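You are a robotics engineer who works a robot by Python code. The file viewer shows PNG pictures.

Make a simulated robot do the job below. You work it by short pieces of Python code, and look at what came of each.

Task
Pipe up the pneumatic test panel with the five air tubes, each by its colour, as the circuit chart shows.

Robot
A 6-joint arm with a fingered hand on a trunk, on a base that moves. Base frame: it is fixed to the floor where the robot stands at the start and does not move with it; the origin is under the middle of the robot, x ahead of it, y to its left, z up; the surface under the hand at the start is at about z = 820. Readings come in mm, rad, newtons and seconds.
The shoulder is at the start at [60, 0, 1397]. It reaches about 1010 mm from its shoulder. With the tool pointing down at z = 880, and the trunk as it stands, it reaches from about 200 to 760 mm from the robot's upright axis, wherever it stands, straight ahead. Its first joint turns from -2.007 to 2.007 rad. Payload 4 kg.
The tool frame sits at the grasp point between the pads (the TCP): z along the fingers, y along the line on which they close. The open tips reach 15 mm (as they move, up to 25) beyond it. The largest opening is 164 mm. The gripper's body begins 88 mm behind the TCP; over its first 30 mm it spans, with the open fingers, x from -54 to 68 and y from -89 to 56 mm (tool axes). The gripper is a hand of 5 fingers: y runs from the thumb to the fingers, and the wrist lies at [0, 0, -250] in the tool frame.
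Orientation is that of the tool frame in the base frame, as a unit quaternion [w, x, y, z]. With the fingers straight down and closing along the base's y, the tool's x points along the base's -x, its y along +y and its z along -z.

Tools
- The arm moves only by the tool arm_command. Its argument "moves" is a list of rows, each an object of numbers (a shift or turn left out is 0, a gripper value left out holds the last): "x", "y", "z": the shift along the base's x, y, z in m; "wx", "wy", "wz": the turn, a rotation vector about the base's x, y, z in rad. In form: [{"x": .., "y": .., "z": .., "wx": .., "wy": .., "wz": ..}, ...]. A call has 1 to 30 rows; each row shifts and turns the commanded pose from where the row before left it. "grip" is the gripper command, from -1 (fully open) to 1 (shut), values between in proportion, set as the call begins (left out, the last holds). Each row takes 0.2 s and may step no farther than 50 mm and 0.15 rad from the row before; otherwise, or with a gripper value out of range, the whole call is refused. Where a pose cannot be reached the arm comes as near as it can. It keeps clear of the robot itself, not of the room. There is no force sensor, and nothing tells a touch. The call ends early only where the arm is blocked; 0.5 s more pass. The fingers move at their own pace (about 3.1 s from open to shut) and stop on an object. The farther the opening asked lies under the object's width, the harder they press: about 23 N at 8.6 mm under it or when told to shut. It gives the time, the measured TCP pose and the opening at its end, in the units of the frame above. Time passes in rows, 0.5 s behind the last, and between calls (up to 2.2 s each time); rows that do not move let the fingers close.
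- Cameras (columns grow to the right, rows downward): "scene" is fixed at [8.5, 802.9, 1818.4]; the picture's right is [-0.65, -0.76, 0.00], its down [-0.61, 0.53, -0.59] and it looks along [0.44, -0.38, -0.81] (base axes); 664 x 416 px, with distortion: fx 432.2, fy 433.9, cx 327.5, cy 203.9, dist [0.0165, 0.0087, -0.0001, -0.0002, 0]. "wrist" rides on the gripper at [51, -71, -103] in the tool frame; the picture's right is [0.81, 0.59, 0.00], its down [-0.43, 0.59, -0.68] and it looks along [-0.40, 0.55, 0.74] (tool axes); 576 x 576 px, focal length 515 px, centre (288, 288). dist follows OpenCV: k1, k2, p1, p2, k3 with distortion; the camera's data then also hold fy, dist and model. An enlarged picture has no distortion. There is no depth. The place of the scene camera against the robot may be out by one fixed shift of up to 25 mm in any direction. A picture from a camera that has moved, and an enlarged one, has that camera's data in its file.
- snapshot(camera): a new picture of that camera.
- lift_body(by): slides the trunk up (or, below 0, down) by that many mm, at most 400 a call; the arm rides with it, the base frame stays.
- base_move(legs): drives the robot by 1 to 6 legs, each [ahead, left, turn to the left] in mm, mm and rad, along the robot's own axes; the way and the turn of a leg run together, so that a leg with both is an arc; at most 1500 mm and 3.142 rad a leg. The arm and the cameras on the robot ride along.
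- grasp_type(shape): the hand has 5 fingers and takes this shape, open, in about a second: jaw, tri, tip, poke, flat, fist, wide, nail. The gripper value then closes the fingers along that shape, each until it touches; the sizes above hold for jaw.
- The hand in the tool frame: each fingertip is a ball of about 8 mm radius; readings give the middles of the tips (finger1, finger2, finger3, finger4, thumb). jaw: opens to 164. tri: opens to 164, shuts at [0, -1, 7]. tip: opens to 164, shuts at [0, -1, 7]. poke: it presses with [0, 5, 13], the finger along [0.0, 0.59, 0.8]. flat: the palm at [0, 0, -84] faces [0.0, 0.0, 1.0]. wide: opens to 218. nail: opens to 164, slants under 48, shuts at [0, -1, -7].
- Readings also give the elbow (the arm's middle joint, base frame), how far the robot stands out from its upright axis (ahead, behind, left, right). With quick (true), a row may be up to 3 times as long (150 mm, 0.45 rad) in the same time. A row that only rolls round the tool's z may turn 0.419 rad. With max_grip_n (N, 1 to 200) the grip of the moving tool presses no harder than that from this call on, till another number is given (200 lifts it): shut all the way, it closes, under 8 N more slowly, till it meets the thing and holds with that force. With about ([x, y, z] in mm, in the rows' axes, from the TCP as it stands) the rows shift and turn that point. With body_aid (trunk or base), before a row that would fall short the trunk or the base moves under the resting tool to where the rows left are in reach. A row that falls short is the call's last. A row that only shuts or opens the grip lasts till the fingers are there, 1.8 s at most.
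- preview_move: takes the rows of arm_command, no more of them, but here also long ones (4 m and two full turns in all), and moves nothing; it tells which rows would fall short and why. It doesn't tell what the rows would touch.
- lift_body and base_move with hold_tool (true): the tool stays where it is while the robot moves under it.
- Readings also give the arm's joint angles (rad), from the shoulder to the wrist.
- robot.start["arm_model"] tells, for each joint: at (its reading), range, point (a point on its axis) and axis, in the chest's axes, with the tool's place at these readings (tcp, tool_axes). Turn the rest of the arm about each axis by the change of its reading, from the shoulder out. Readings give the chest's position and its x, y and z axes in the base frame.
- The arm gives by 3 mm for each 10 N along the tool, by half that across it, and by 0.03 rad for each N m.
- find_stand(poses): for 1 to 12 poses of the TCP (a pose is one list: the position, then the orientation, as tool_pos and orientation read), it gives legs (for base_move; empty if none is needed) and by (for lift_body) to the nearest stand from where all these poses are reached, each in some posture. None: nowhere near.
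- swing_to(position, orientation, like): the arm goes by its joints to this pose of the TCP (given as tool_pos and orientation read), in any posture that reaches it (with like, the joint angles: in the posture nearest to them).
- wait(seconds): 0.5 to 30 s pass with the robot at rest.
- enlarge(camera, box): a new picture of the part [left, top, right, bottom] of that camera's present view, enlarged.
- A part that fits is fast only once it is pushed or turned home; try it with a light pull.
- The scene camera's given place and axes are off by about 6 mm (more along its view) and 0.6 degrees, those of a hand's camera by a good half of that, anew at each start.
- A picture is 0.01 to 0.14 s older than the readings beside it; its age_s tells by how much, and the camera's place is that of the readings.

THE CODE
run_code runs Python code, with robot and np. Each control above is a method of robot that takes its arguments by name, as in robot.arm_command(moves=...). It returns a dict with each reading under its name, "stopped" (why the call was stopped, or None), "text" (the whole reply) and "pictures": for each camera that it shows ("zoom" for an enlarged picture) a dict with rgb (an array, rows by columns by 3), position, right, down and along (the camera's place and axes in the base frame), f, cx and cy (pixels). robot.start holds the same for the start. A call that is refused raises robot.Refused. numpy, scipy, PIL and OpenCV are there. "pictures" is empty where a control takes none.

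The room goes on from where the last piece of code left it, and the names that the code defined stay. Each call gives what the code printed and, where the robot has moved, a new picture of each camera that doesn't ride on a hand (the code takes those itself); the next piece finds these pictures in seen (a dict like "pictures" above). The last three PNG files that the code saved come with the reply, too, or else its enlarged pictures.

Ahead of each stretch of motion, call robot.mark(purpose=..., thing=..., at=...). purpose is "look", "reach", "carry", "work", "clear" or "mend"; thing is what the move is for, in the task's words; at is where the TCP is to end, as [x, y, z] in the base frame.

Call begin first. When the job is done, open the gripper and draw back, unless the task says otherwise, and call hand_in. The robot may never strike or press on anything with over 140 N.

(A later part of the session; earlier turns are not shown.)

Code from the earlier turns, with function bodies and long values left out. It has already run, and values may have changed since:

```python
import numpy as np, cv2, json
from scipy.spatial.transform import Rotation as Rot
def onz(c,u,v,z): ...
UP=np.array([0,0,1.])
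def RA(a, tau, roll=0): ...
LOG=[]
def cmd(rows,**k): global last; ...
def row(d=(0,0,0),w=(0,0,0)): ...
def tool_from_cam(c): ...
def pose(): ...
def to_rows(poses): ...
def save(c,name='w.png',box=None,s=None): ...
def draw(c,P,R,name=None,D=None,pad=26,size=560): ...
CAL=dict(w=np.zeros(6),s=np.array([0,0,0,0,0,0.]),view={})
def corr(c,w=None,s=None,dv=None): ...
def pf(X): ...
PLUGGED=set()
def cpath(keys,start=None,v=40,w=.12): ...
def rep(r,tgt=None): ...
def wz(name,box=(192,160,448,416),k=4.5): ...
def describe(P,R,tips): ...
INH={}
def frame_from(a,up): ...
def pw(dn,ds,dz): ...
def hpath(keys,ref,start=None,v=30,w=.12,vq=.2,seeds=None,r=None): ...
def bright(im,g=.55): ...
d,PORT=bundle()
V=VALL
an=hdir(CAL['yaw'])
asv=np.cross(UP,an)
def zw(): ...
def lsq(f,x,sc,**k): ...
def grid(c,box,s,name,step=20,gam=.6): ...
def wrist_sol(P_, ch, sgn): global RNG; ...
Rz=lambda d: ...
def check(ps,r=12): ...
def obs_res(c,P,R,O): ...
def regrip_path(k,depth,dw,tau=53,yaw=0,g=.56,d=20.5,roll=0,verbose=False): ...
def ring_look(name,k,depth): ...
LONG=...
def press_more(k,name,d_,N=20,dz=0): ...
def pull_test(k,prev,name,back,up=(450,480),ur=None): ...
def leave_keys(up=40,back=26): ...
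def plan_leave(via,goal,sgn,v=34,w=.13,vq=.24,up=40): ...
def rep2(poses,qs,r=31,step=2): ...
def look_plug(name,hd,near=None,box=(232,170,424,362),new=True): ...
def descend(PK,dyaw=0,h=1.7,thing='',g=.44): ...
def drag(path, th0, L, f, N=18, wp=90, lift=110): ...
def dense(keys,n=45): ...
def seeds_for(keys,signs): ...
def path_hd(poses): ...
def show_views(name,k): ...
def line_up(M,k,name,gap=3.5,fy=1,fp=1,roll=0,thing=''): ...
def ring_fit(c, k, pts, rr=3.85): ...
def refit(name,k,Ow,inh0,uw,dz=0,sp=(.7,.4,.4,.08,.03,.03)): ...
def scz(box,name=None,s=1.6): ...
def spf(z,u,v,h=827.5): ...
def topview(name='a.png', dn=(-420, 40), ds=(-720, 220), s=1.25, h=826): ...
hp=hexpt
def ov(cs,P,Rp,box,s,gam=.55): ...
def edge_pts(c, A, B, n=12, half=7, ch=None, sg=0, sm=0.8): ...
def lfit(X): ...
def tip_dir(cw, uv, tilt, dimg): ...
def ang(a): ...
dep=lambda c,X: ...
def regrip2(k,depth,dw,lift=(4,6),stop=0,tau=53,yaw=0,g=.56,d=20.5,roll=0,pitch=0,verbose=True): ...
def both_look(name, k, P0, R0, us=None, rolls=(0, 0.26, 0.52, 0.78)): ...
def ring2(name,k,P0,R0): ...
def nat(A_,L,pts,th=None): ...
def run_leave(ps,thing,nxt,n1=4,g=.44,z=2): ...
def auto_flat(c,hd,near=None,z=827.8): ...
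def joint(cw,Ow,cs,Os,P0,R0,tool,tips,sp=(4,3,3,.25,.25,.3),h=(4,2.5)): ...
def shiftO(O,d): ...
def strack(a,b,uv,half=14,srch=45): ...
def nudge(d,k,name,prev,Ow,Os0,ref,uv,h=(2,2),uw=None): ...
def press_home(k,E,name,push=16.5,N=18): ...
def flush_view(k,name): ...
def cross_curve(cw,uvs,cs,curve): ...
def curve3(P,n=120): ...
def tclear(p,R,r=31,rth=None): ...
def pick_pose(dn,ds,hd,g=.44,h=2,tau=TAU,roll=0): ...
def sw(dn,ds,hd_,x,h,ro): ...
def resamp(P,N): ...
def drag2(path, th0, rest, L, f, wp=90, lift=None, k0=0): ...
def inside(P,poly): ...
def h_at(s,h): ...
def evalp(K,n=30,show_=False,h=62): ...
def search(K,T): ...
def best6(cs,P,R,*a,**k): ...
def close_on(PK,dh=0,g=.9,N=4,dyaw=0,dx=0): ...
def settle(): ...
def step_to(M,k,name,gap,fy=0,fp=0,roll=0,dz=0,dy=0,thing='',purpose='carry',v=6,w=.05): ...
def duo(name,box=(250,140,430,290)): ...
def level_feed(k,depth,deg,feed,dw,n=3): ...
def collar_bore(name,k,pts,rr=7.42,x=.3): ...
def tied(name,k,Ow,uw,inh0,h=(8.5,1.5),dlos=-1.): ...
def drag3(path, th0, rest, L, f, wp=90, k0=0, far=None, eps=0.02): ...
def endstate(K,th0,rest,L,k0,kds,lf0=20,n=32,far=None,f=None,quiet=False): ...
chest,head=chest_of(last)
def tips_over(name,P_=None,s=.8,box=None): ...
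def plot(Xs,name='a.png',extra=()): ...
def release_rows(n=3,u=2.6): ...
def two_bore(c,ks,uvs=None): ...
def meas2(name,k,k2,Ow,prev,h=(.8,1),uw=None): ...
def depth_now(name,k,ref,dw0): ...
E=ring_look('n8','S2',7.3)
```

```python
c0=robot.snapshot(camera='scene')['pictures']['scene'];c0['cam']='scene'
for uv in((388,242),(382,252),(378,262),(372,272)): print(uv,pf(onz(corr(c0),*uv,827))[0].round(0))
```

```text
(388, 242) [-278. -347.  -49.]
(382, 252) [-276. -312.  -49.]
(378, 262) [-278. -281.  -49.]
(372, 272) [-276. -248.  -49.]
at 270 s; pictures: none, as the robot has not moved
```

```python
goal=pick_pose(-278,-340,-80,h=24,tau=np.radians(38));qg=wrist_sol(goal,chest,-1);print(qg.round(2))
p,R=pose();p=p-an*1.5;a_=R@[0,-1,0.];a_[2]=0;a_/=np.linalg.norm(a_)
poses,qs=hpath([(p-an*7+UP*5-asv*1,R),(p-an*13+UP*20-asv*3,R),(p-an*30-asv*14+UP*42,RA(a_,np.radians(49))),pw(-190,-215,42),goal],np.array([0,0,7.]),start=(p,R),seeds=[None,None,None,None,qg],v=36,w=.13,vq=.24)
rep2(poses,qs,r=24.4,step=1);print([tclear(*P_,24.4)[:2] for P_ in poses[:5]]);t=robot.preview_move(moves=to_rows(poses))['text'];print(t[:22])
```

```text
[-1.12  0.5   0.    1.96  2.54 -1.16  2.52]
0 [-23. -39.   3.] tau 51 [ 1.8  -0.51  1.86] (np.float64(2.2), 'f4', 'S1') low 32
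1 [-31. -40.  10.] tau 51 [ 1.79 -0.52  1.88] (np.float64(6.9), 'f2', 'S2') low 40
2 [-40. -45.  31.] tau 51 [ 1.86 -0.56  1.81] (np.float64(18.8), 'f3', 'S2') low 61
3 [-54. -55.  44.] tau 49 [ 2.02 -0.7   1.68] (np.float64(35.0), 'f3', 'S2') low 76
4 [-77. -77.  44.] tau 46 [ 2.12 -0.79  1.68] (np.float64(50.6), 'f4', 'S2') low 76
5 [-101. -102.   44.] tau 43 [ 2.2  -0.85  1.69] (np.float64(73.7), 'f4', 'S2') low 76
6 [-123. -127.   44.] tau 40 [ 2.26 -0.91  1.7 ] (np.float64(96.1), 'th', 'VB') low 76
7 [-145. -153.   43.] tau 38 [ 2.32 -0.96  1.72] (np.float64(103.8), 'th', 'VB') low 76
8 [-166. -180.   43.] tau 36 [ 2.37 -1.01  1.75] (np.float64(119.5), 'f4', 'VB') low 76
9 [-185. -208.   42.] tau 35 [ 2.41 -1.05  1.8 ] (np.float64(134.9), 'f4', 'VB') low 76
10 [-204. -236.   40.] tau 34 [ 2.46 -1.09  1.87] (np.float64(150.9), 'f4', 'VB') low 73
11 [-220. -261.   34.] tau 34 [ 2.49 -1.11  1.96] (np.float64(161.0), 'f4', 'SP') low 67
12 [-234. -284.   26.] tau 34 [ 2.51 -1.13  2.06] (np.float64(167.2), 'f4', 'SP') low 59
13 [-246. -305.   17.] tau 35 [ 2.52 -1.15  2.16] (np.float64(171.9), 'f4', 'SP') low 50
14 [-257. -324.    8.] tau 36 [ 2.53 -1.15  2.28] (np.float64(179.7), 'f4', 'SP') low 41
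15 [-266. -342.   -1.] tau 37 [ 2.54 -1.16  2.39] (np.float64(186.7), 'f4', 'R1') low 33
16 [-272. -354.   -7.] tau 38 [ 2.54 -1.16  2.47] (np.float64(188.2), 'f4', 'R1') low 27
17 [-275. -359.  -10.] tau 38 [ 2.54 -1.16  2.52] (np.float64(189.5), 'f4', 'R1') low 24
[(np.float64(-1.1), 'f3'), (np.float64(4.9), 'f3'), (np.float64(22.7), 'f3'), (np.float64(39.8), 'f3'), (np.float64(55.9), 'f3')]
every row is in reach
at 270 s; pictures: scene
```

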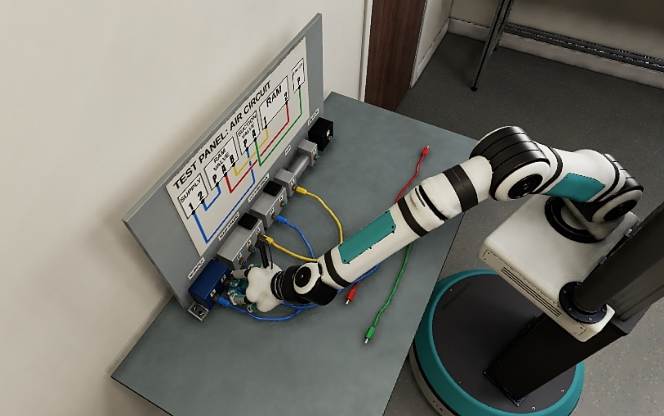

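```python
robot.mark(purpose='clear',thing='second blue tube in '+LONG['S2']+', then on to its other plug',at=poses[12][0].tolist())
r=cmd([row()]*3+to_rows(poses[:13]),grip=.6,max_grip_n=4);rep(r,poses[12]);settle();cf=wz('o1',(0,0,576,576),1.8);save(bright(cf['rgb'],.7),'a.png',s=1);topview('b.png')
```

```text
t 274.4 stop None tcp [485.87 207.03 907.  ] cam-tcp [486.43 208.47 907.72] w 33.7 q [-1.183, 0.485, 0.0, 1.831, 2.508, -1.124, 2.059]
 tips [16.3, 19.8, 6.1] [-13.8, 20.0, 6.5] [0.5, -23.2, 7.3]
 err [ 1.06  0.34 -0.18] rot(mrad) [5.43 1.21 1.23]
at 274 s; pictures: scene, a.png, b.png
```

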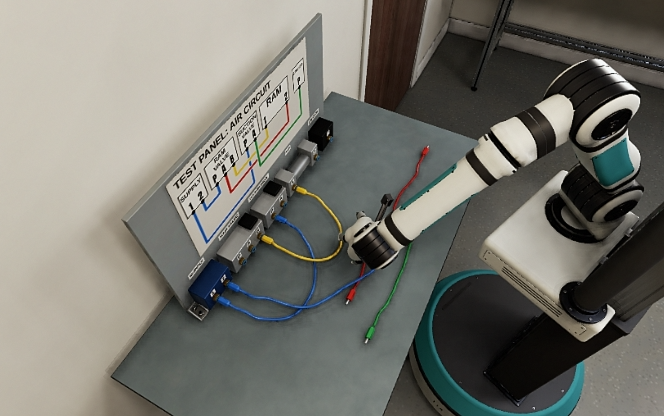

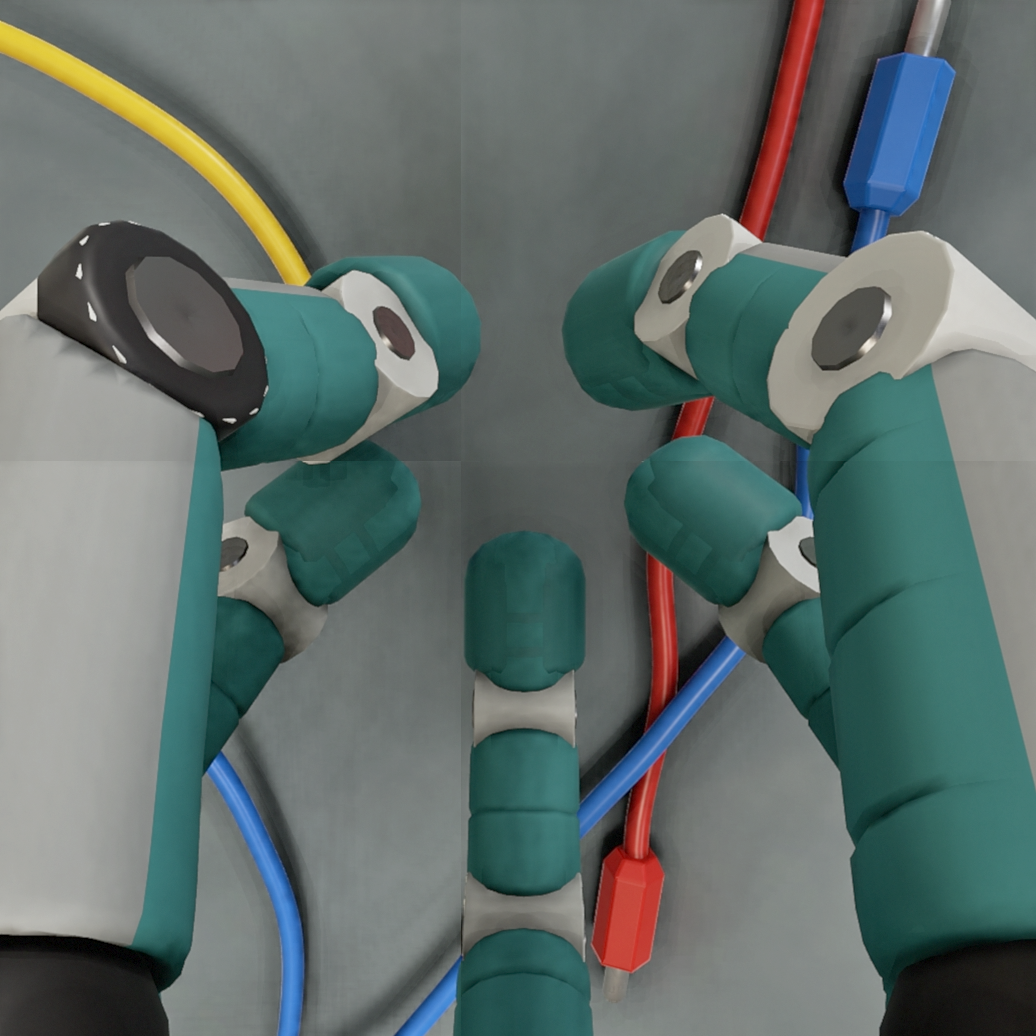

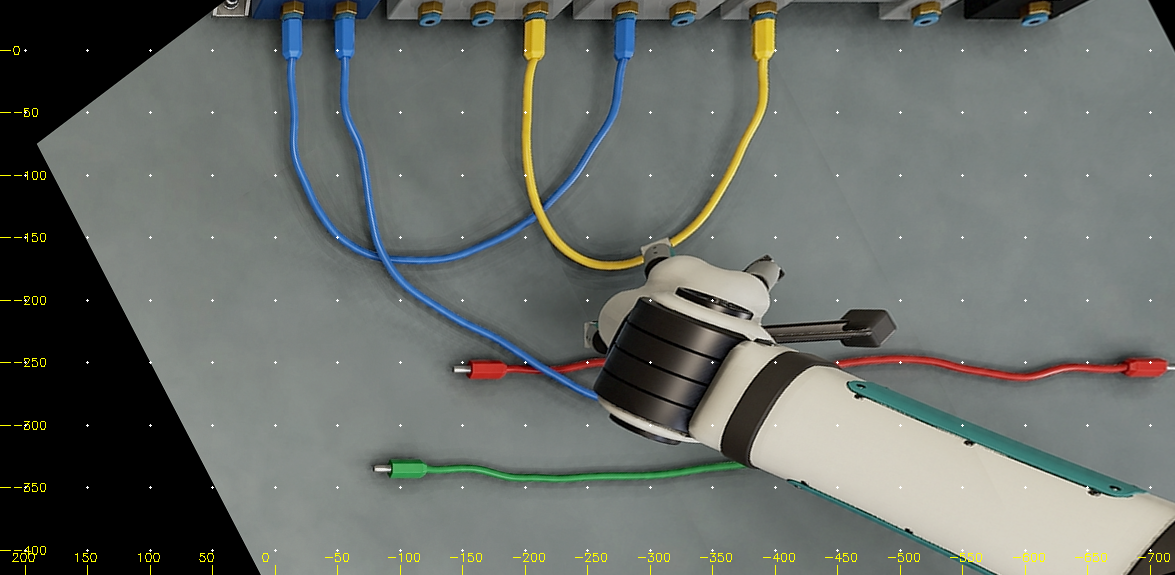

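```python
PK=look_plug('o2',-90,near=pw(-278,-340,-48),box=(400,0,576,176));cw=corr(V['o1']);P,Rp,off,F,m_,hd=PK;m=P-Rp[:,0]*21
for uv in((808,5),(785,110),(758,215),(692,418),(659,570),(664,670),(650,780),(637,850)): X=onz(cw,*uv,824);print(uv,pf(X)[0].round(0),(F.T@(X-m)).round(1))
for uv,h in(((872,228),827),((803,480),825),((735,652),828),((655,742),830),((590,820),829),((450,975),828)): X=onz(cw,*uv,h);print('blue',pf(X)[0].round(0),(F.T@(X-m)).round(1))
```

```text
score 78 pinch place pf [-282.7 -341.7  -48.5] heading,pitch,roll [-95.1   0.2   1.5]
 tips rel. to pinch place (fwd,left,up) [[-62.9, 20.3, 65.7], [-83.0, 42.4, 61.9]] hand yaw off 46.6
(808, 5) [-262. -374.  -52.] [30.2 23.5 -3.9]
(785, 110) [-261. -354.  -52.] [10.  22.7 -3.9]
(758, 215) [-259. -332.  -52.] [-11.3  22.7  -3.9]
(692, 418) [-252. -288.  -52.] [-56.4  25.7  -3.9]
(659, 570) [-250. -252.  -52.] [-92.5  24.4  -3.9]
(664, 670) [-255. -228.  -52.] [-115.9   17.4   -3.9]
(650, 780) [-256. -199.  -52.] [-144.3   14.    -3.9]
(637, 850) [-256. -180.  -52.] [-163.5   12.6   -3.9]
blue [-282. -332.  -49.] [-10.1  -0.4  -0.9]
blue [-278. -278.  -51.] [-64.   -1.2  -2.9]
blue [-270. -237.  -48.] [-105.6    3.1    0.1]
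blue [-256. -212.  -46.] [-131.6   15.2    2.1]
blue [-243. -188.  -47.] [-156.7   25.5    1.1]
blue [-213. -134.  -48.] [-213.1   51.1    0.1]
at 274 s; pictures: a.png
```

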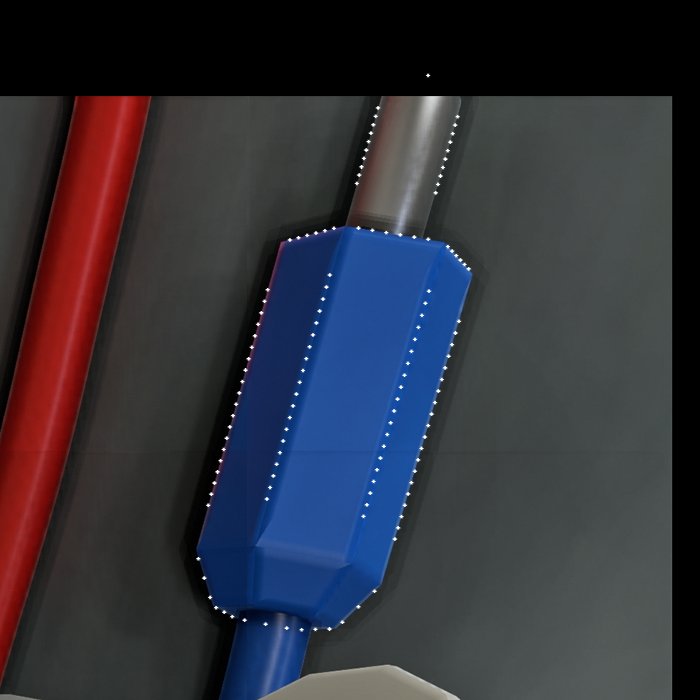

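```python
a_,l_=F[:,0],F[:,1];g0=pick_pose(m_[0],m_[1],hd,h=1.8);sh=lambda l,u,f=0:(g0[0]+l_*l+UP*u+a_*f,g0[1])
keys=[sh(-1.5,26,-8),sh(-1.5,8),sh(-3,3.8),sh(-8.5,3.2),sh(-10,0)]
ps=cpath(keys[:2],v=22,w=.12)+keys[2:];ok=check(ps,31)
if ok:
    robot.mark(purpose='reach',thing='second blue tube: other plug',at=keys[-1][0].tolist());r=cmd(to_rows(ps),grip=.44,max_grip_n=4);rep(r,keys[-1]);settle();print(zw())
    PK=look_plug('o3',-95,near=pw(-290,-350,-48));c=wz('o3b',(160,160,416,416),4);save(tips_over('o3b'),'b.png',s=.7)
```

```text
14 rows; j5 [np.float64(2.51), np.float64(2.55), np.float64(2.63), np.float64(2.67), np.float64(2.67)] j6 [np.float64(-1.13), np.float64(-1.19), np.float64(-1.25), np.float64(-1.23), np.float64(-1.21)] end [-1.08  0.57  1.91  2.67 -1.2   2.66] err 0.0001 min clear (np.float64(162.5), 'f4', 'SP')
every row is in reach

t 277.3 stop None tcp [425.22 131.29 849.8 ] cam-tcp [425.44 132.87 850.41] w 46.0 q [-1.086, 0.567, 0.0, 1.908, 2.672, -1.208, 2.66]
 tips [17.7, 24.2, 6.0] [-18.0, 23.7, 6.1] [0.5, -31.4, 7.2]
 err [-0.65 -0.11  0.65] rot(mrad) [-7.21  2.47 -2.1 ]
[851.7 831.  831.1 851.  863.8]
score 72 pinch place pf [-294.6 -339.5  -48.6] heading,pitch,roll [-101.1    0.2    5.3]
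 tips rel. to pinch place (fwd,left,up) [[3.1, -16.0, 3.1], [-0.1, 19.5, 3.3]] hand yaw off 6.0
at 277 s; pictures: scene, a.png, b.png
```

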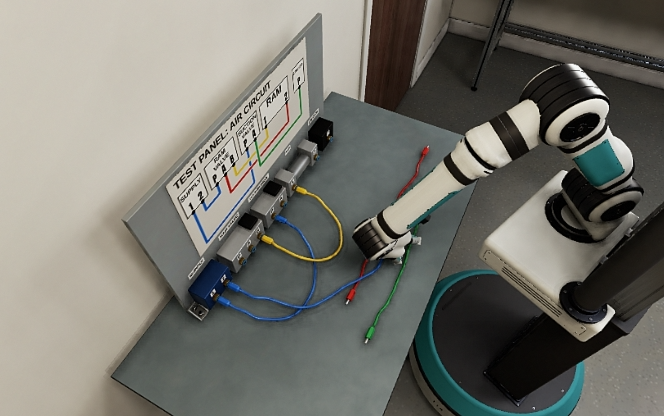

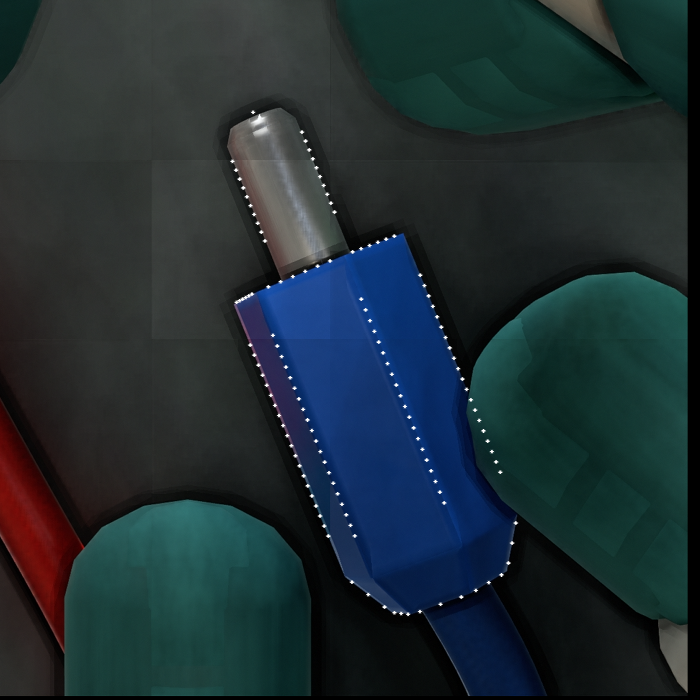

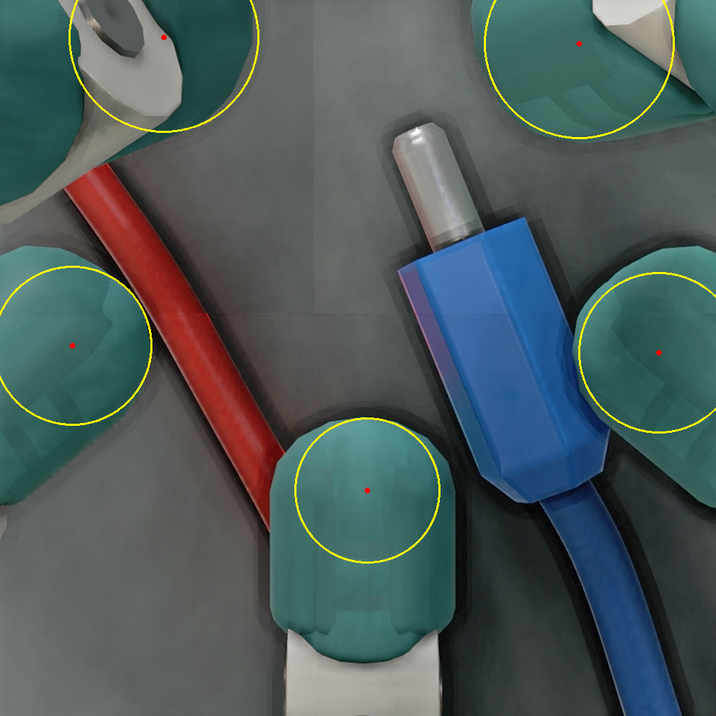

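```python
cw=corr(V['o3b']);P,Rp,off,F,m_,hd=PK;m=P-Rp[:,0]*21
RT=np.array([onz(cw,u/.7,v/.7,824) for u,v in((88,176),(135,247),(180,320),(228,408),(270,487))]);print(pf(RT).round(1),((RT-m)@F).round(1))
def pinch_rows(PK,dyaw=0,dh=0,dx=0,steps=((2.4,2.6,.7),(1.7,1.7,.3),(.9,.7,0))):
    off,F=PK[2],PK[3];a,l=F[:,0],F[:,1];e=np.clip(off-[dx,0,1.6],-2.5,2.5);w=np.radians(dyaw)
    return [row(-a*(b+e[0]*w_)-l*(e[1]-22*w)*w_+[0,0,-d-(e[2]+dh)*w_],UP*w*w_) for d,b,w_ in steps]
robot.mark(purpose='reach',thing='second blue tube: pinch its other plug',at=pose()[0].tolist())
r=cmd(pinch_rows(PK,dyaw=-2,dx=0),grip=.72,max_grip_n=4);rep(r);print(r['fingertips'],zw());settle();c=wz('o4',(160,160,416,416),4);save(tips_over('o4'),'a.png',s=.9)
```

```text
[[-263.1 -392.5  -52.4]
 [-263.4 -382.2  -52.4]
 [-263.2 -372.   -52.4]
 [-262.4 -360.1  -52.4]
 [-261.5 -349.5  -52.4]] [[45.9 41.1 -3.8]
 [35.9 38.9 -3.8]
 [25.8 37.  -3.8]
 [13.9 35.6 -3.8]
 [ 3.4 34.4 -3.8]]
t 278.6 stop None tcp [424.87 140.6  842.4 ] cam-tcp [424.5  138.48 842.88] w 25.4 q [-1.093, 0.595, 0.0, 1.883, 2.695, -1.213, 2.688]
 tips [12.9, 13.4, 5.4] [-13.9, 13.9, 5.0] [0.0, -15.8, 4.8]
[[15.2, -4.9, 4.1], [12.9, 13.4, 5.4], [-13.9, 13.9, 5.0], [-15.3, -5.0, 4.2], [0.0, -15.8, 4.8]] [842.6 830.4 830.5 842.6 848.7]
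at 279 s; pictures: scene, a.png
```

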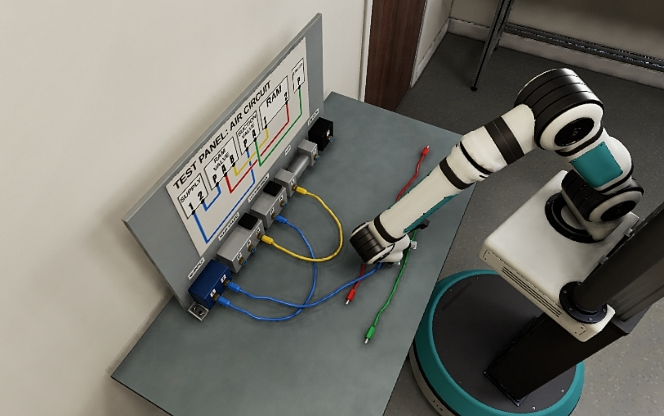

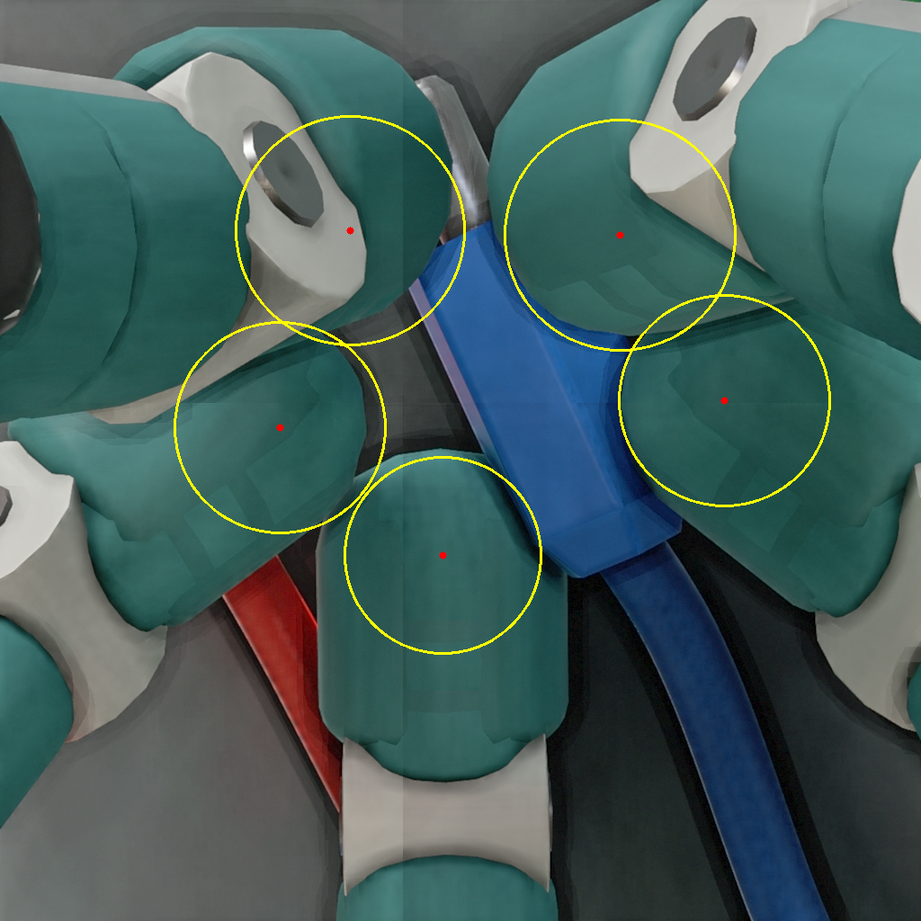

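```python
c=V['o4'];cw=corr(c);p,R=tool_from_cam(c);o=best6([cw],PK[0],PK[1],n=12,sp=(1.5,1.5,.7,.06,.02,.06));P,Rp=o[1],o[2];e=Rot.from_matrix(Rp).as_euler('ZYX',degrees=True);e[0]-=np.degrees(CAL['yaw'])
print(o[0],pf(P-Rp[:,0]*21).round(1),e.round(1));INH['o4']=(R.T@(P-p),R.T@Rp);describe(*INH['o4'],c['tips']);save(draw(cw,P,Rp,size=700,pad=28),'a.png')
X=np.array([onz(cw,u/.9,v/.9,824) for u,v in((252,577),(285,635))]);print(pf(X).round(1))
```

```text
33.090381159211056 [[-294.  -342.1  -48.5]] [-101.1   -0.6    0.3]
front(level frame) [ 14.17  -0.87 -12.59] tip [ 27.43  -1.78 -10.19] yaw,pitch(down+),roll [ -3.96 -10.24   0.88]
   finger 1 in plug frame [-18.35 -13.31   2.61]
   finger 2 in plug frame [-20.81  13.39   2.55]
   finger 4 in plug frame [ 3.76  1.19 20.52]
[[-261.1 -353.3  -52.4]
 [-260.6 -347.3  -52.4]]
at 279 s; pictures: a.png
```

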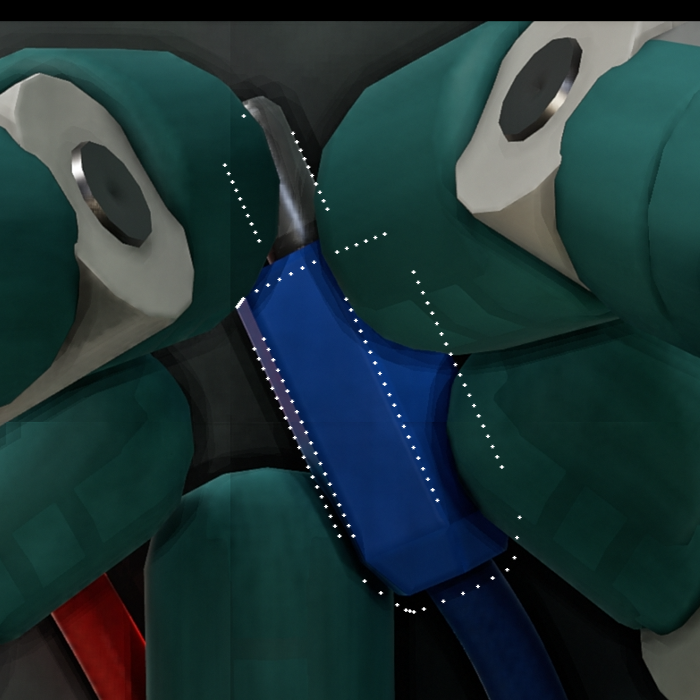

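```python
T=c['tips']@R.T+p;mid=(T[1]+T[2])/2;print(pf(mid).round(1),pf(R@[0,-1,0]+PORT['S1']).round(3))
rail=np.vstack([RT[2:],X]);u_=np.linalg.svd(rail-rail.mean(0))[2][0];u_*=np.sign(u_@F[:,0]);print('rail heading',np.degrees(np.arctan2(u_@asv,u_@an)))
tg=rail.mean(0)+u_*((mid-rail.mean(0))@u_);d=(tg-mid)*[1,1,0];print(pf(PORT['S1']+d).round(1))
a_=R@[0,-1,0];w=np.arctan2(np.cross(a_,u_)[2],a_[:2]@u_[:2]);print(np.degrees(w));arm=(p-mid)*[1,1,0];d=d+Rot.from_rotvec(UP*w).apply(arm)-arm
rows=[row(UP*5),row(UP*4+d*.2,UP*w*.2),row(UP*1+d*.4,UP*w*.4),row(d*.32,UP*w*.4),row(-UP*2.5+d*.08),row(-UP*3),row(-UP*2.2)]
robot.mark(purpose='reach',thing='second blue tube: rest its plug on the red tube to seat the fingers lower',at=(p+d+UP*2.3).tolist())
r=cmd(rows);rep(r);print(r['fingertips'],zw());settle();c=wz('o5',(160,160,416,416),4);save(np.hstack([bright(V[n]['rgb'],.6) for n in('o4','o5')]),'a.png',s=.7)
```

```text
[[-294.2 -343.5  -45.9]] [[-0.1  -0.79  0.61]]
rail heading -95.82582304809114
[[33.4 -3.4  0. ]]
1.4308108830957047
t 280.5 stop None tcp [457.65 136.89 845.3 ] cam-tcp [458.85 136.37 846.11] w 22.3 q [-1.049, 0.63, 0.0, 1.805, 2.665, -1.232, 2.625]
 tips [11.9, 14.0, 5.4] [-11.1, 14.5, 5.3] [0.6, -19.3, 6.5]
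[[17.6, -6.3, 7.3], [11.9, 14.0, 5.4], [-11.1, 14.5, 5.3], [-17.6, -5.8, 6.9], [0.6, -19.3, 6.5]] [844.1 833.4 833.1 844.1 852.6]
at 280 s; pictures: scene, a.png
```

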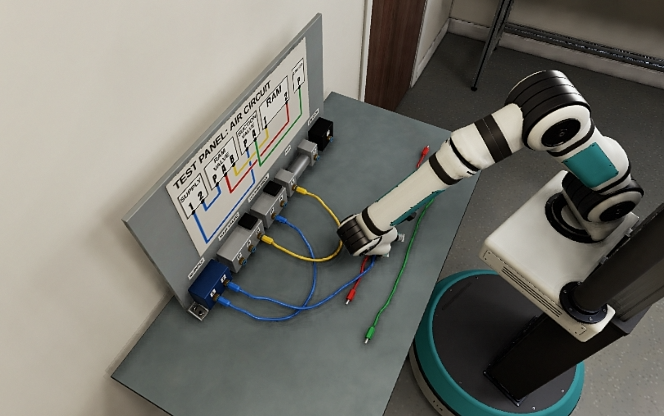

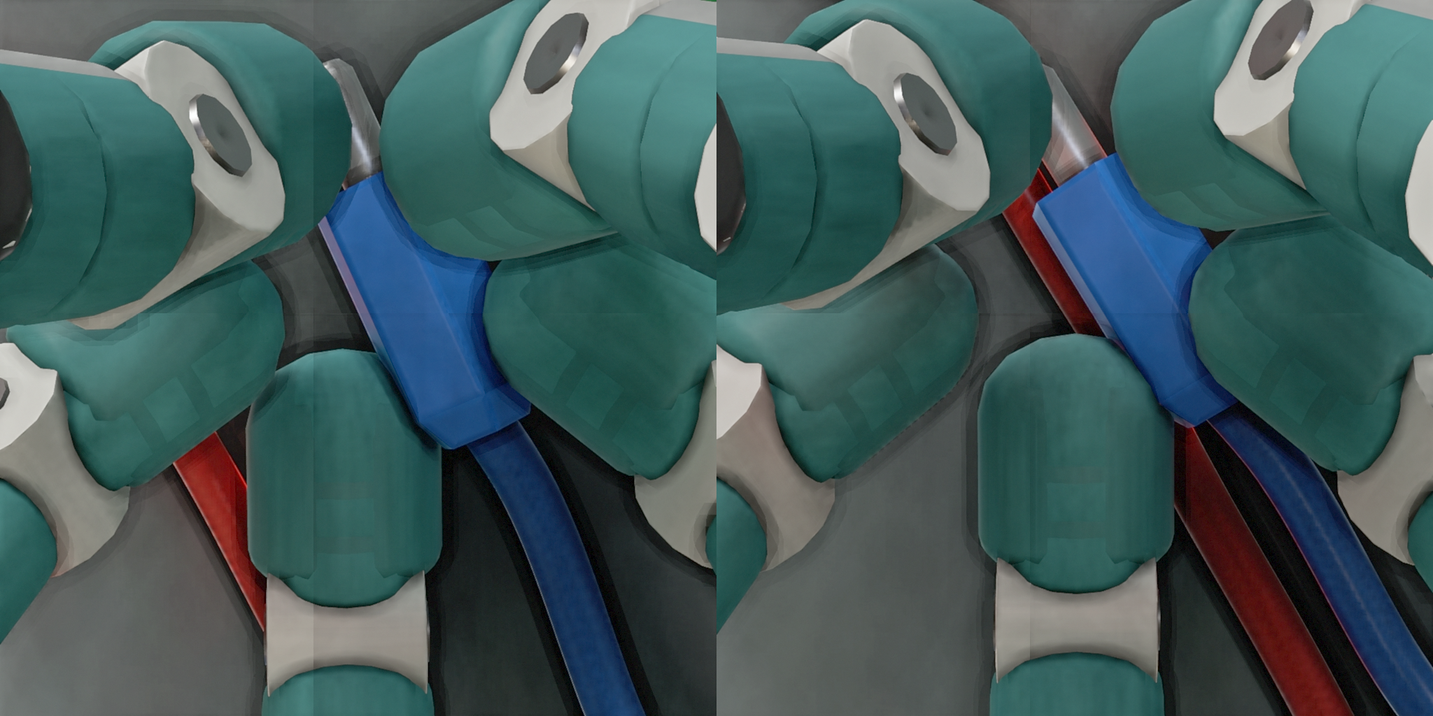

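```python
c=wz('o5z',(240,160,384,340),6);grid(c,(0,0,864,1080),1.0,'a.png',40,.55);print(c['rgb'].shape)
cw=corr(V['o5']);p,R=tool_from_cam(V['o5']);best=None
for ro in(-.4,-.2,0,.2,.4):
    o=best6([cw],p+R@INH['o4'][0]+R@INH['o4'][1][:,0]*4,frame_from(u_,UP)@Rot.from_euler('x',ro).as_matrix(),n=8,sp=(2,1.5,1.5,.06,.04,.06))
    if best is None or o[0]>best[0]: best=o
o=best;P,Rp=o[1],o[2];e=Rot.from_matrix(Rp).as_euler('ZYX',degrees=True);e[0]-=np.degrees(CAL['yaw'])
print(o[0],pf(P-Rp[:,0]*21).round(1),e.round(1));INH['o5']=(R.T@(P-p),R.T@Rp);describe(*INH['o5'],V['o5']['tips']);save(draw(cw,P,Rp,size=700,pad=28),'b.png')
```

```text
(1080, 864, 3)
47.61842689412672 [[-261.4 -345.9  -49.3]] [-92.4  -0.7   0.1]
front(level frame) [ 17.18   0.49 -16.03] tip [ 30.43   1.31 -13.57] yaw,pitch(down+),roll [  3.55 -10.5   -0.43]
   finger 1 in plug frame [-22.72 -11.     6.27]
   finger 2 in plug frame [-21.79  11.98   5.97]
   finger 4 in plug frame [ 5.34 -1.32 25.15]
at 280 s; pictures: a.png, b.png
```

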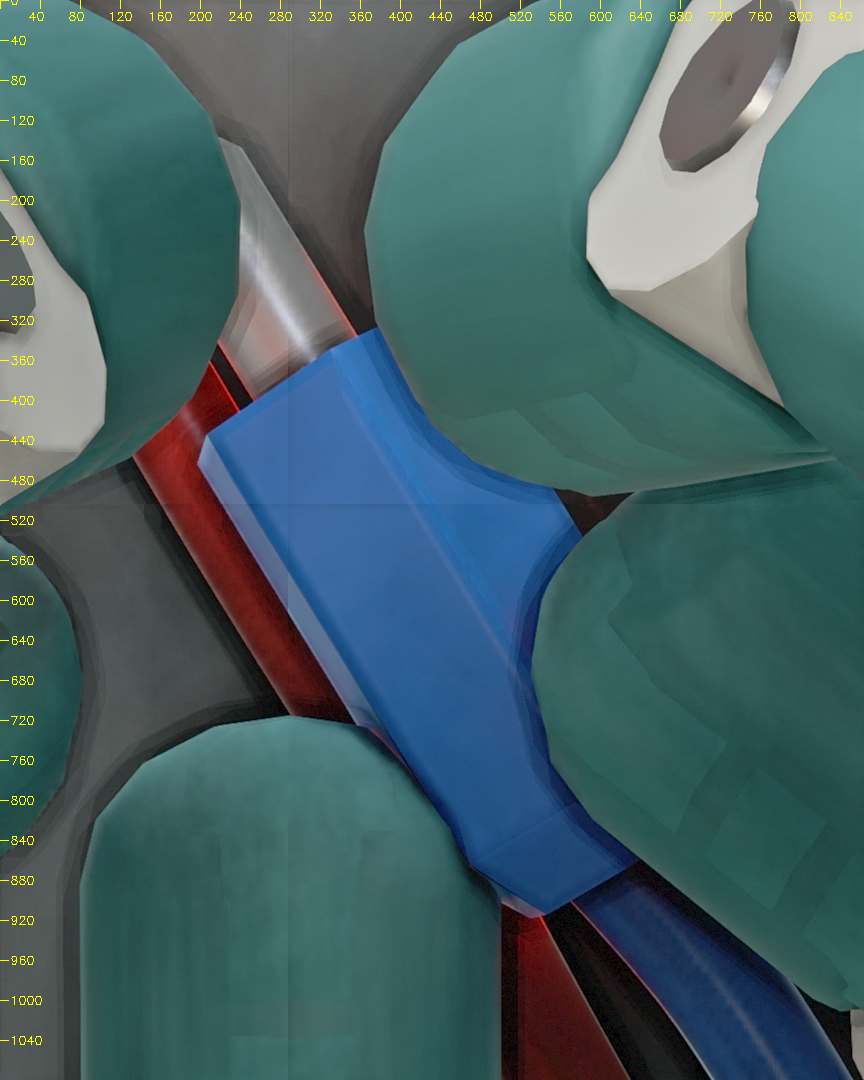

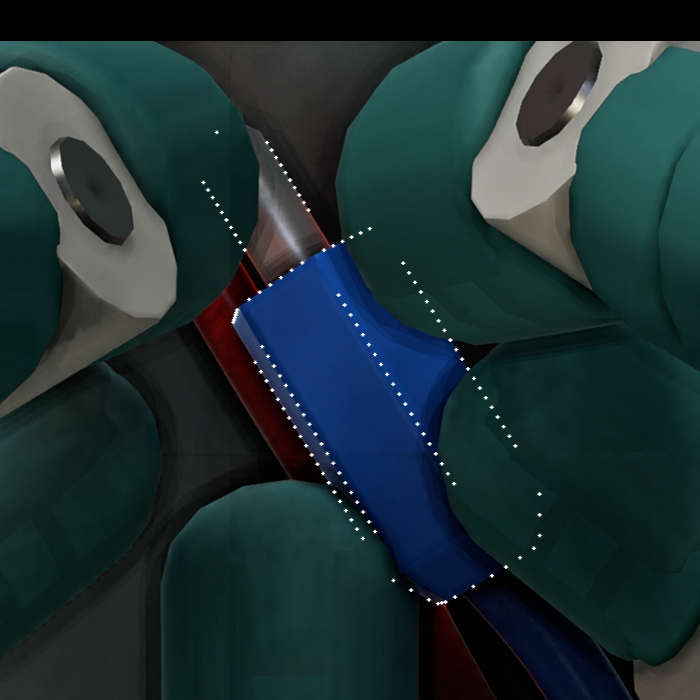

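```python
c=V['o5z'];cw=corr(c);p,R=tool_from_cam(c)
O=[('p',hp(0,60),(208,435),1.5),('p',hp(0,0),(197,462),2),('p',hp(0,120),(333,350),2),('p',hp(-28,60,5),(541,919),2),('p',hp(-24,60),(471,866),4),('l',(hp(-24,60),hp(0,60)),[(290,570),(370,703)],1.5),('l',(hp(-24,120),hp(0,120)),[(430,500),(520,650)],3),('l',(hp(-28,60,5),hp(-28,120,5)),[(600,885)],2),('s',1,[(245,153),(355,330)],1.5),('s',-1,[(218,343),(252,400)],1.5)]
def fit_pts(cw,O,P0,R0,sp=(6,6,6,.5,.3,.3)):
    mk=lambda x:(P0+R0@x[:3],R0@Rot.from_rotvec(x[3:]).as_matrix());o=lsq(lambda x:np.r_[obs_res(cw,*mk(x),O),x/np.array(sp)],np.zeros(6),[.3,.3,.3,.02,.02,.02]);P,Rp=mk(o.x)
    e=Rot.from_matrix(Rp).as_euler('ZYX',degrees=True);e[0]=(e[0]-np.degrees(CAL['yaw'])+180)%360-180;print('res',o.fun[:-6].round(1),'sd',np.sqrt(np.diag(np.linalg.pinv(o.jac.T@o.jac))).round(2));print('pinch place',pf(P-Rp[:,0]*21).round(1),e.round(1));return P,Rp
P,Rp=fit_pts(cw,O,P,Rp);INH['o5']=(R.T@(P-p),R.T@Rp);describe(*INH['o5'],c['tips']);save(draw(cw,P,Rp,size=700,pad=28),'b.png')
X=np.array([onz(cw,u,v,824) for u,v in((172,412),(540,1030))]);print(pf(X).round(1),((X-P)@Rp).round(1))
```

```text
res [ 0.2 -0.7 -1.   0.9  0.7 -0.1  1.7 -1.1 -0.8  0.2  0.   0.2  1.6  1.5 -0.2 -1.1  1.  -0.1 -0.3] sd [0.06 0.15 0.4  0.01 0.01 0.  ]
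pinch place [[-261.1 -345.9  -49.6]] [-93.   -0.9   1.6]
front(level frame) [ 17.16   0.59 -16.25] tip [ 30.41   1.28 -13.74] yaw,pitch(down+),roll [  2.97 -10.71   1.21]
   finger 1 in plug frame [-22.54 -11.15   6.87]
   finger 2 in plug frame [-21.83  11.82   5.95]
   finger 4 in plug frame [ 5.5  -0.7  25.38]
[[-253.9 -370.6  -52.4]
 [-252.1 -334.   -52.4]] [[  3.3   8.4  -3.4]
 [-33.4   8.3  -2.9]]
at 280 s; pictures: b.png
```

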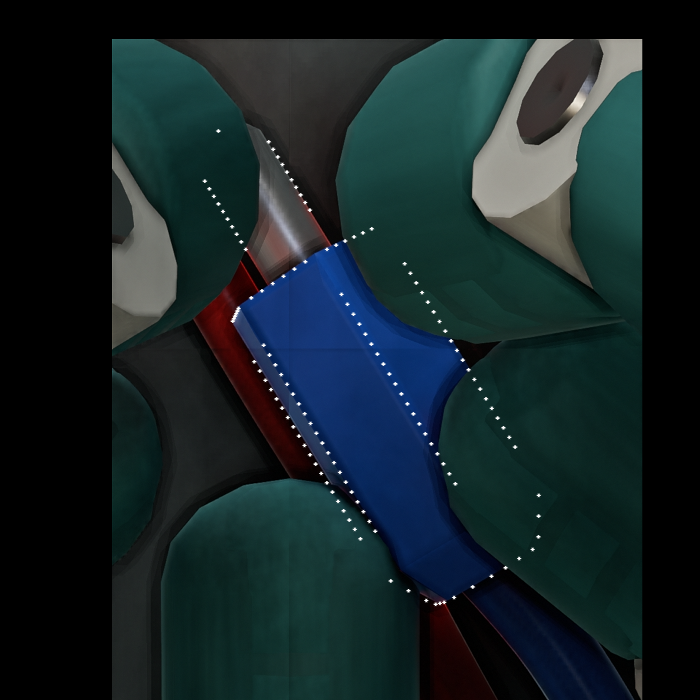

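```python
F=frame_from(Rp[:,0]*[1,1,0],UP);a_,l_=F[:,0],F[:,1]
rows=[row(a_*f-l_*s+UP*u) for f,s,u in((4.5,2.5,6.3),(4.6,4.8,3.3),(0,7,-1.3),(0,4.5,-2.6),(0,4.5,-2.1),(0,4,-.6))]
robot.mark(purpose='mend',thing='second blue tube: its plug slid from a light pinch; make room and pinch again',at=(pose()[0]-l_*27+a_*9+UP*3).tolist())
r=cmd(rows,grip=.44,max_grip_n=4);rep(r);settle();print(zw())
PK=look_plug('o6',-98,near=pw(-286,-352,-48));c=wz('o6b',(160,160,416,416),4);save(tips_over('o6b'),'b.png',s=.7)
```

```text
t 282.2 stop None tcp [433.42 127.56 850.6 ] cam-tcp [434.64 128.29 851.35] w 45.3 q [-1.072, 0.562, 0.0, 1.906, 2.662, -1.196, 2.67]
 tips [19.0, 25.0, 6.2] [-23.5, 22.1, 6.2] [0.2, -30.4, 7.3]
[851.4 831.6 834.  853.  864.2]
score 85 pinch place pf [-283.6 -347.2  -47.9] heading,pitch,roll [-99.3   0.9   2.4]
 tips rel. to pinch place (fwd,left,up) [[-1.0, -19.9, 3.1], [-1.2, 22.7, 5.5]] hand yaw off 2.6
at 283 s; pictures: scene, a.png, b.png
```

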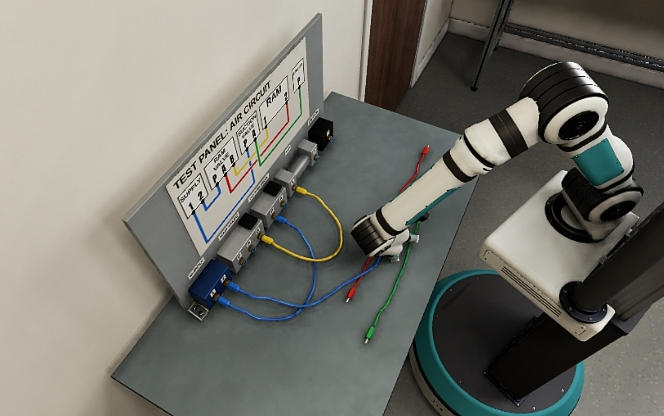

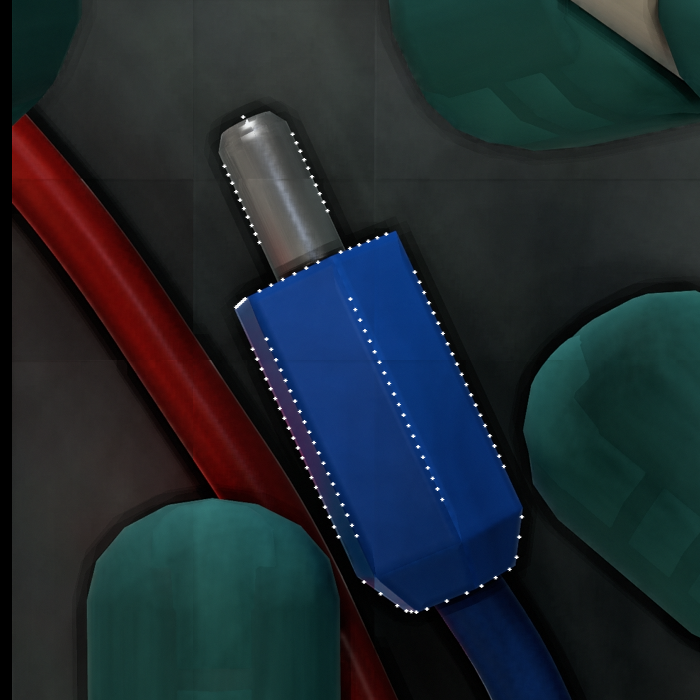

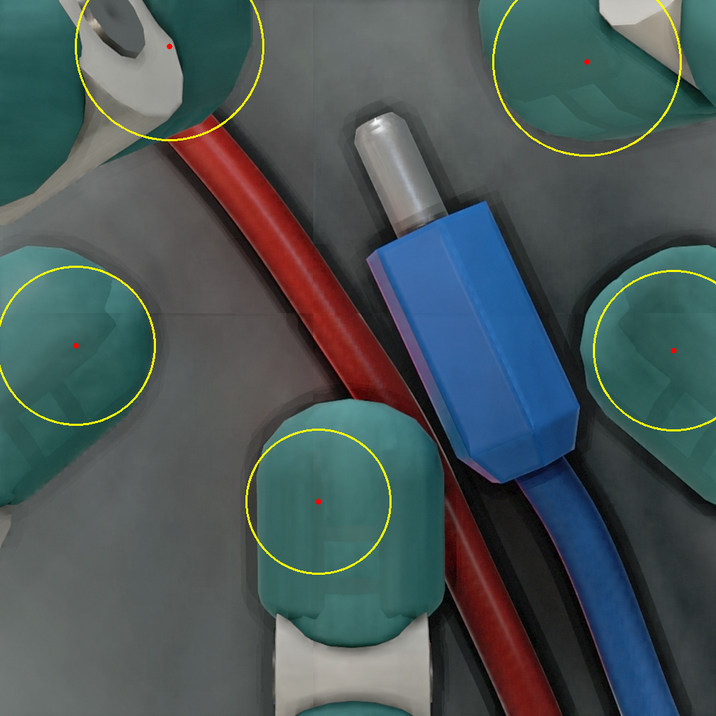

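```python
P,Rp,off,F,m_,hd=PK;a_,l_=F[:,0],F[:,1]
r=cmd([row(UP*3.5+l_*2),row(UP*3.5+l_*1)]);rep(r);settle();print(zw())
PK=look_plug('o7',-99,near=pw(-286,-352,-48));c=wz('o7b',(128,128,448,448),3.2);save(tips_over('o7b'),'b.png',s=.9)
```

```text
t 283.5 stop None tcp [432.68 126.78 855.2 ] cam-tcp [434.24 125.69 856.48] w 45.0 q [-1.065, 0.559, 0.0, 1.899, 2.667, -1.216, 2.653]
 tips [19.0, 25.0, 6.2] [-11.8, 29.0, 7.0] [0.2, -30.4, 7.3]
[856.4 836.3 833.4 857.4 869.1]
score 68 pinch place pf [-286.4 -343.5  -48.6] heading,pitch,roll [-100.6    0.8    2.8]
 tips rel. to pinch place (fwd,left,up) [[5.2, -15.8, 8.5], [0.1, 14.7, 5.6]] hand yaw off 4.4
at 284 s; pictures: scene, a.png, b.png
```

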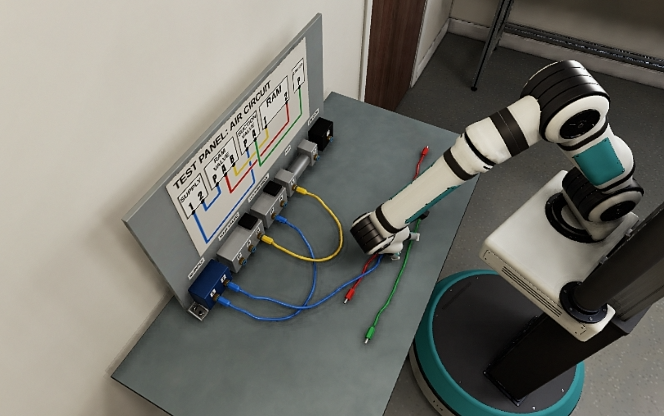

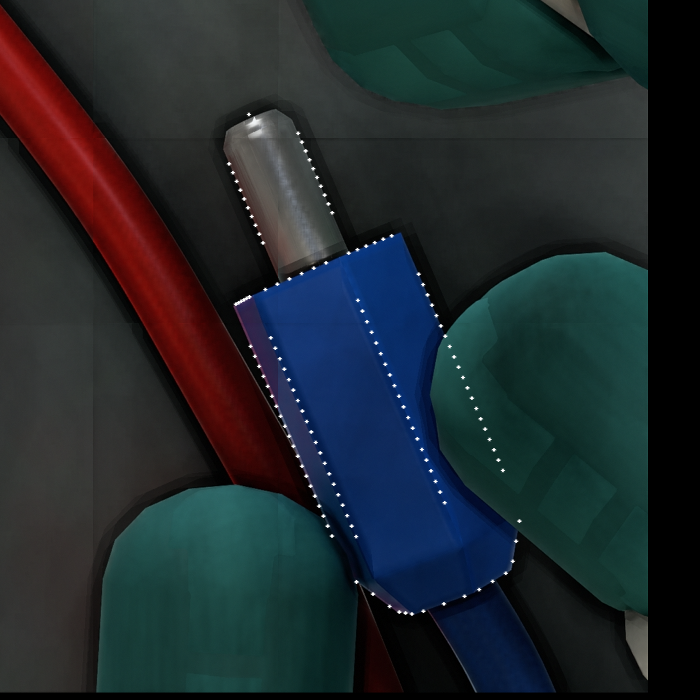

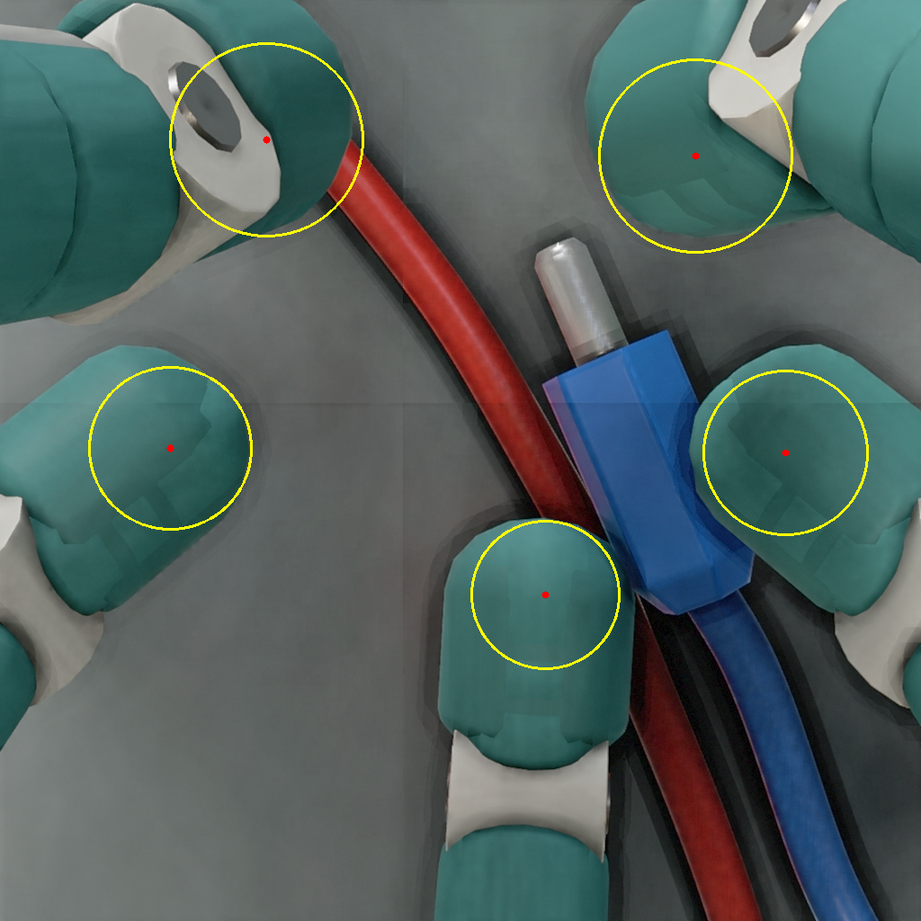

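```python
s_=robot.snapshot(camera='wrist');print(s_.get('fingertips'),s_.get('t'),s_.get('tool_pos'))
c=wz('o8',(128,128,448,448),3.2);save(np.hstack([bright(V[n]['rgb'],.6) for n in('o7b','o8')]),'a.png',s=.7);z5=scz((340,215,440,300),'b.png',1.7)
print([l[2]['fingertips'][2] for l in LOG[-5:]])
```

```text
None None None
[[-18.0, 23.7, 6.1], [-13.9, 13.9, 5.0], [-11.1, 14.5, 5.3], [-23.5, 22.1, 6.2], [-11.8, 29.0, 7.0]]
at 284 s; pictures: a.png, b.png
```

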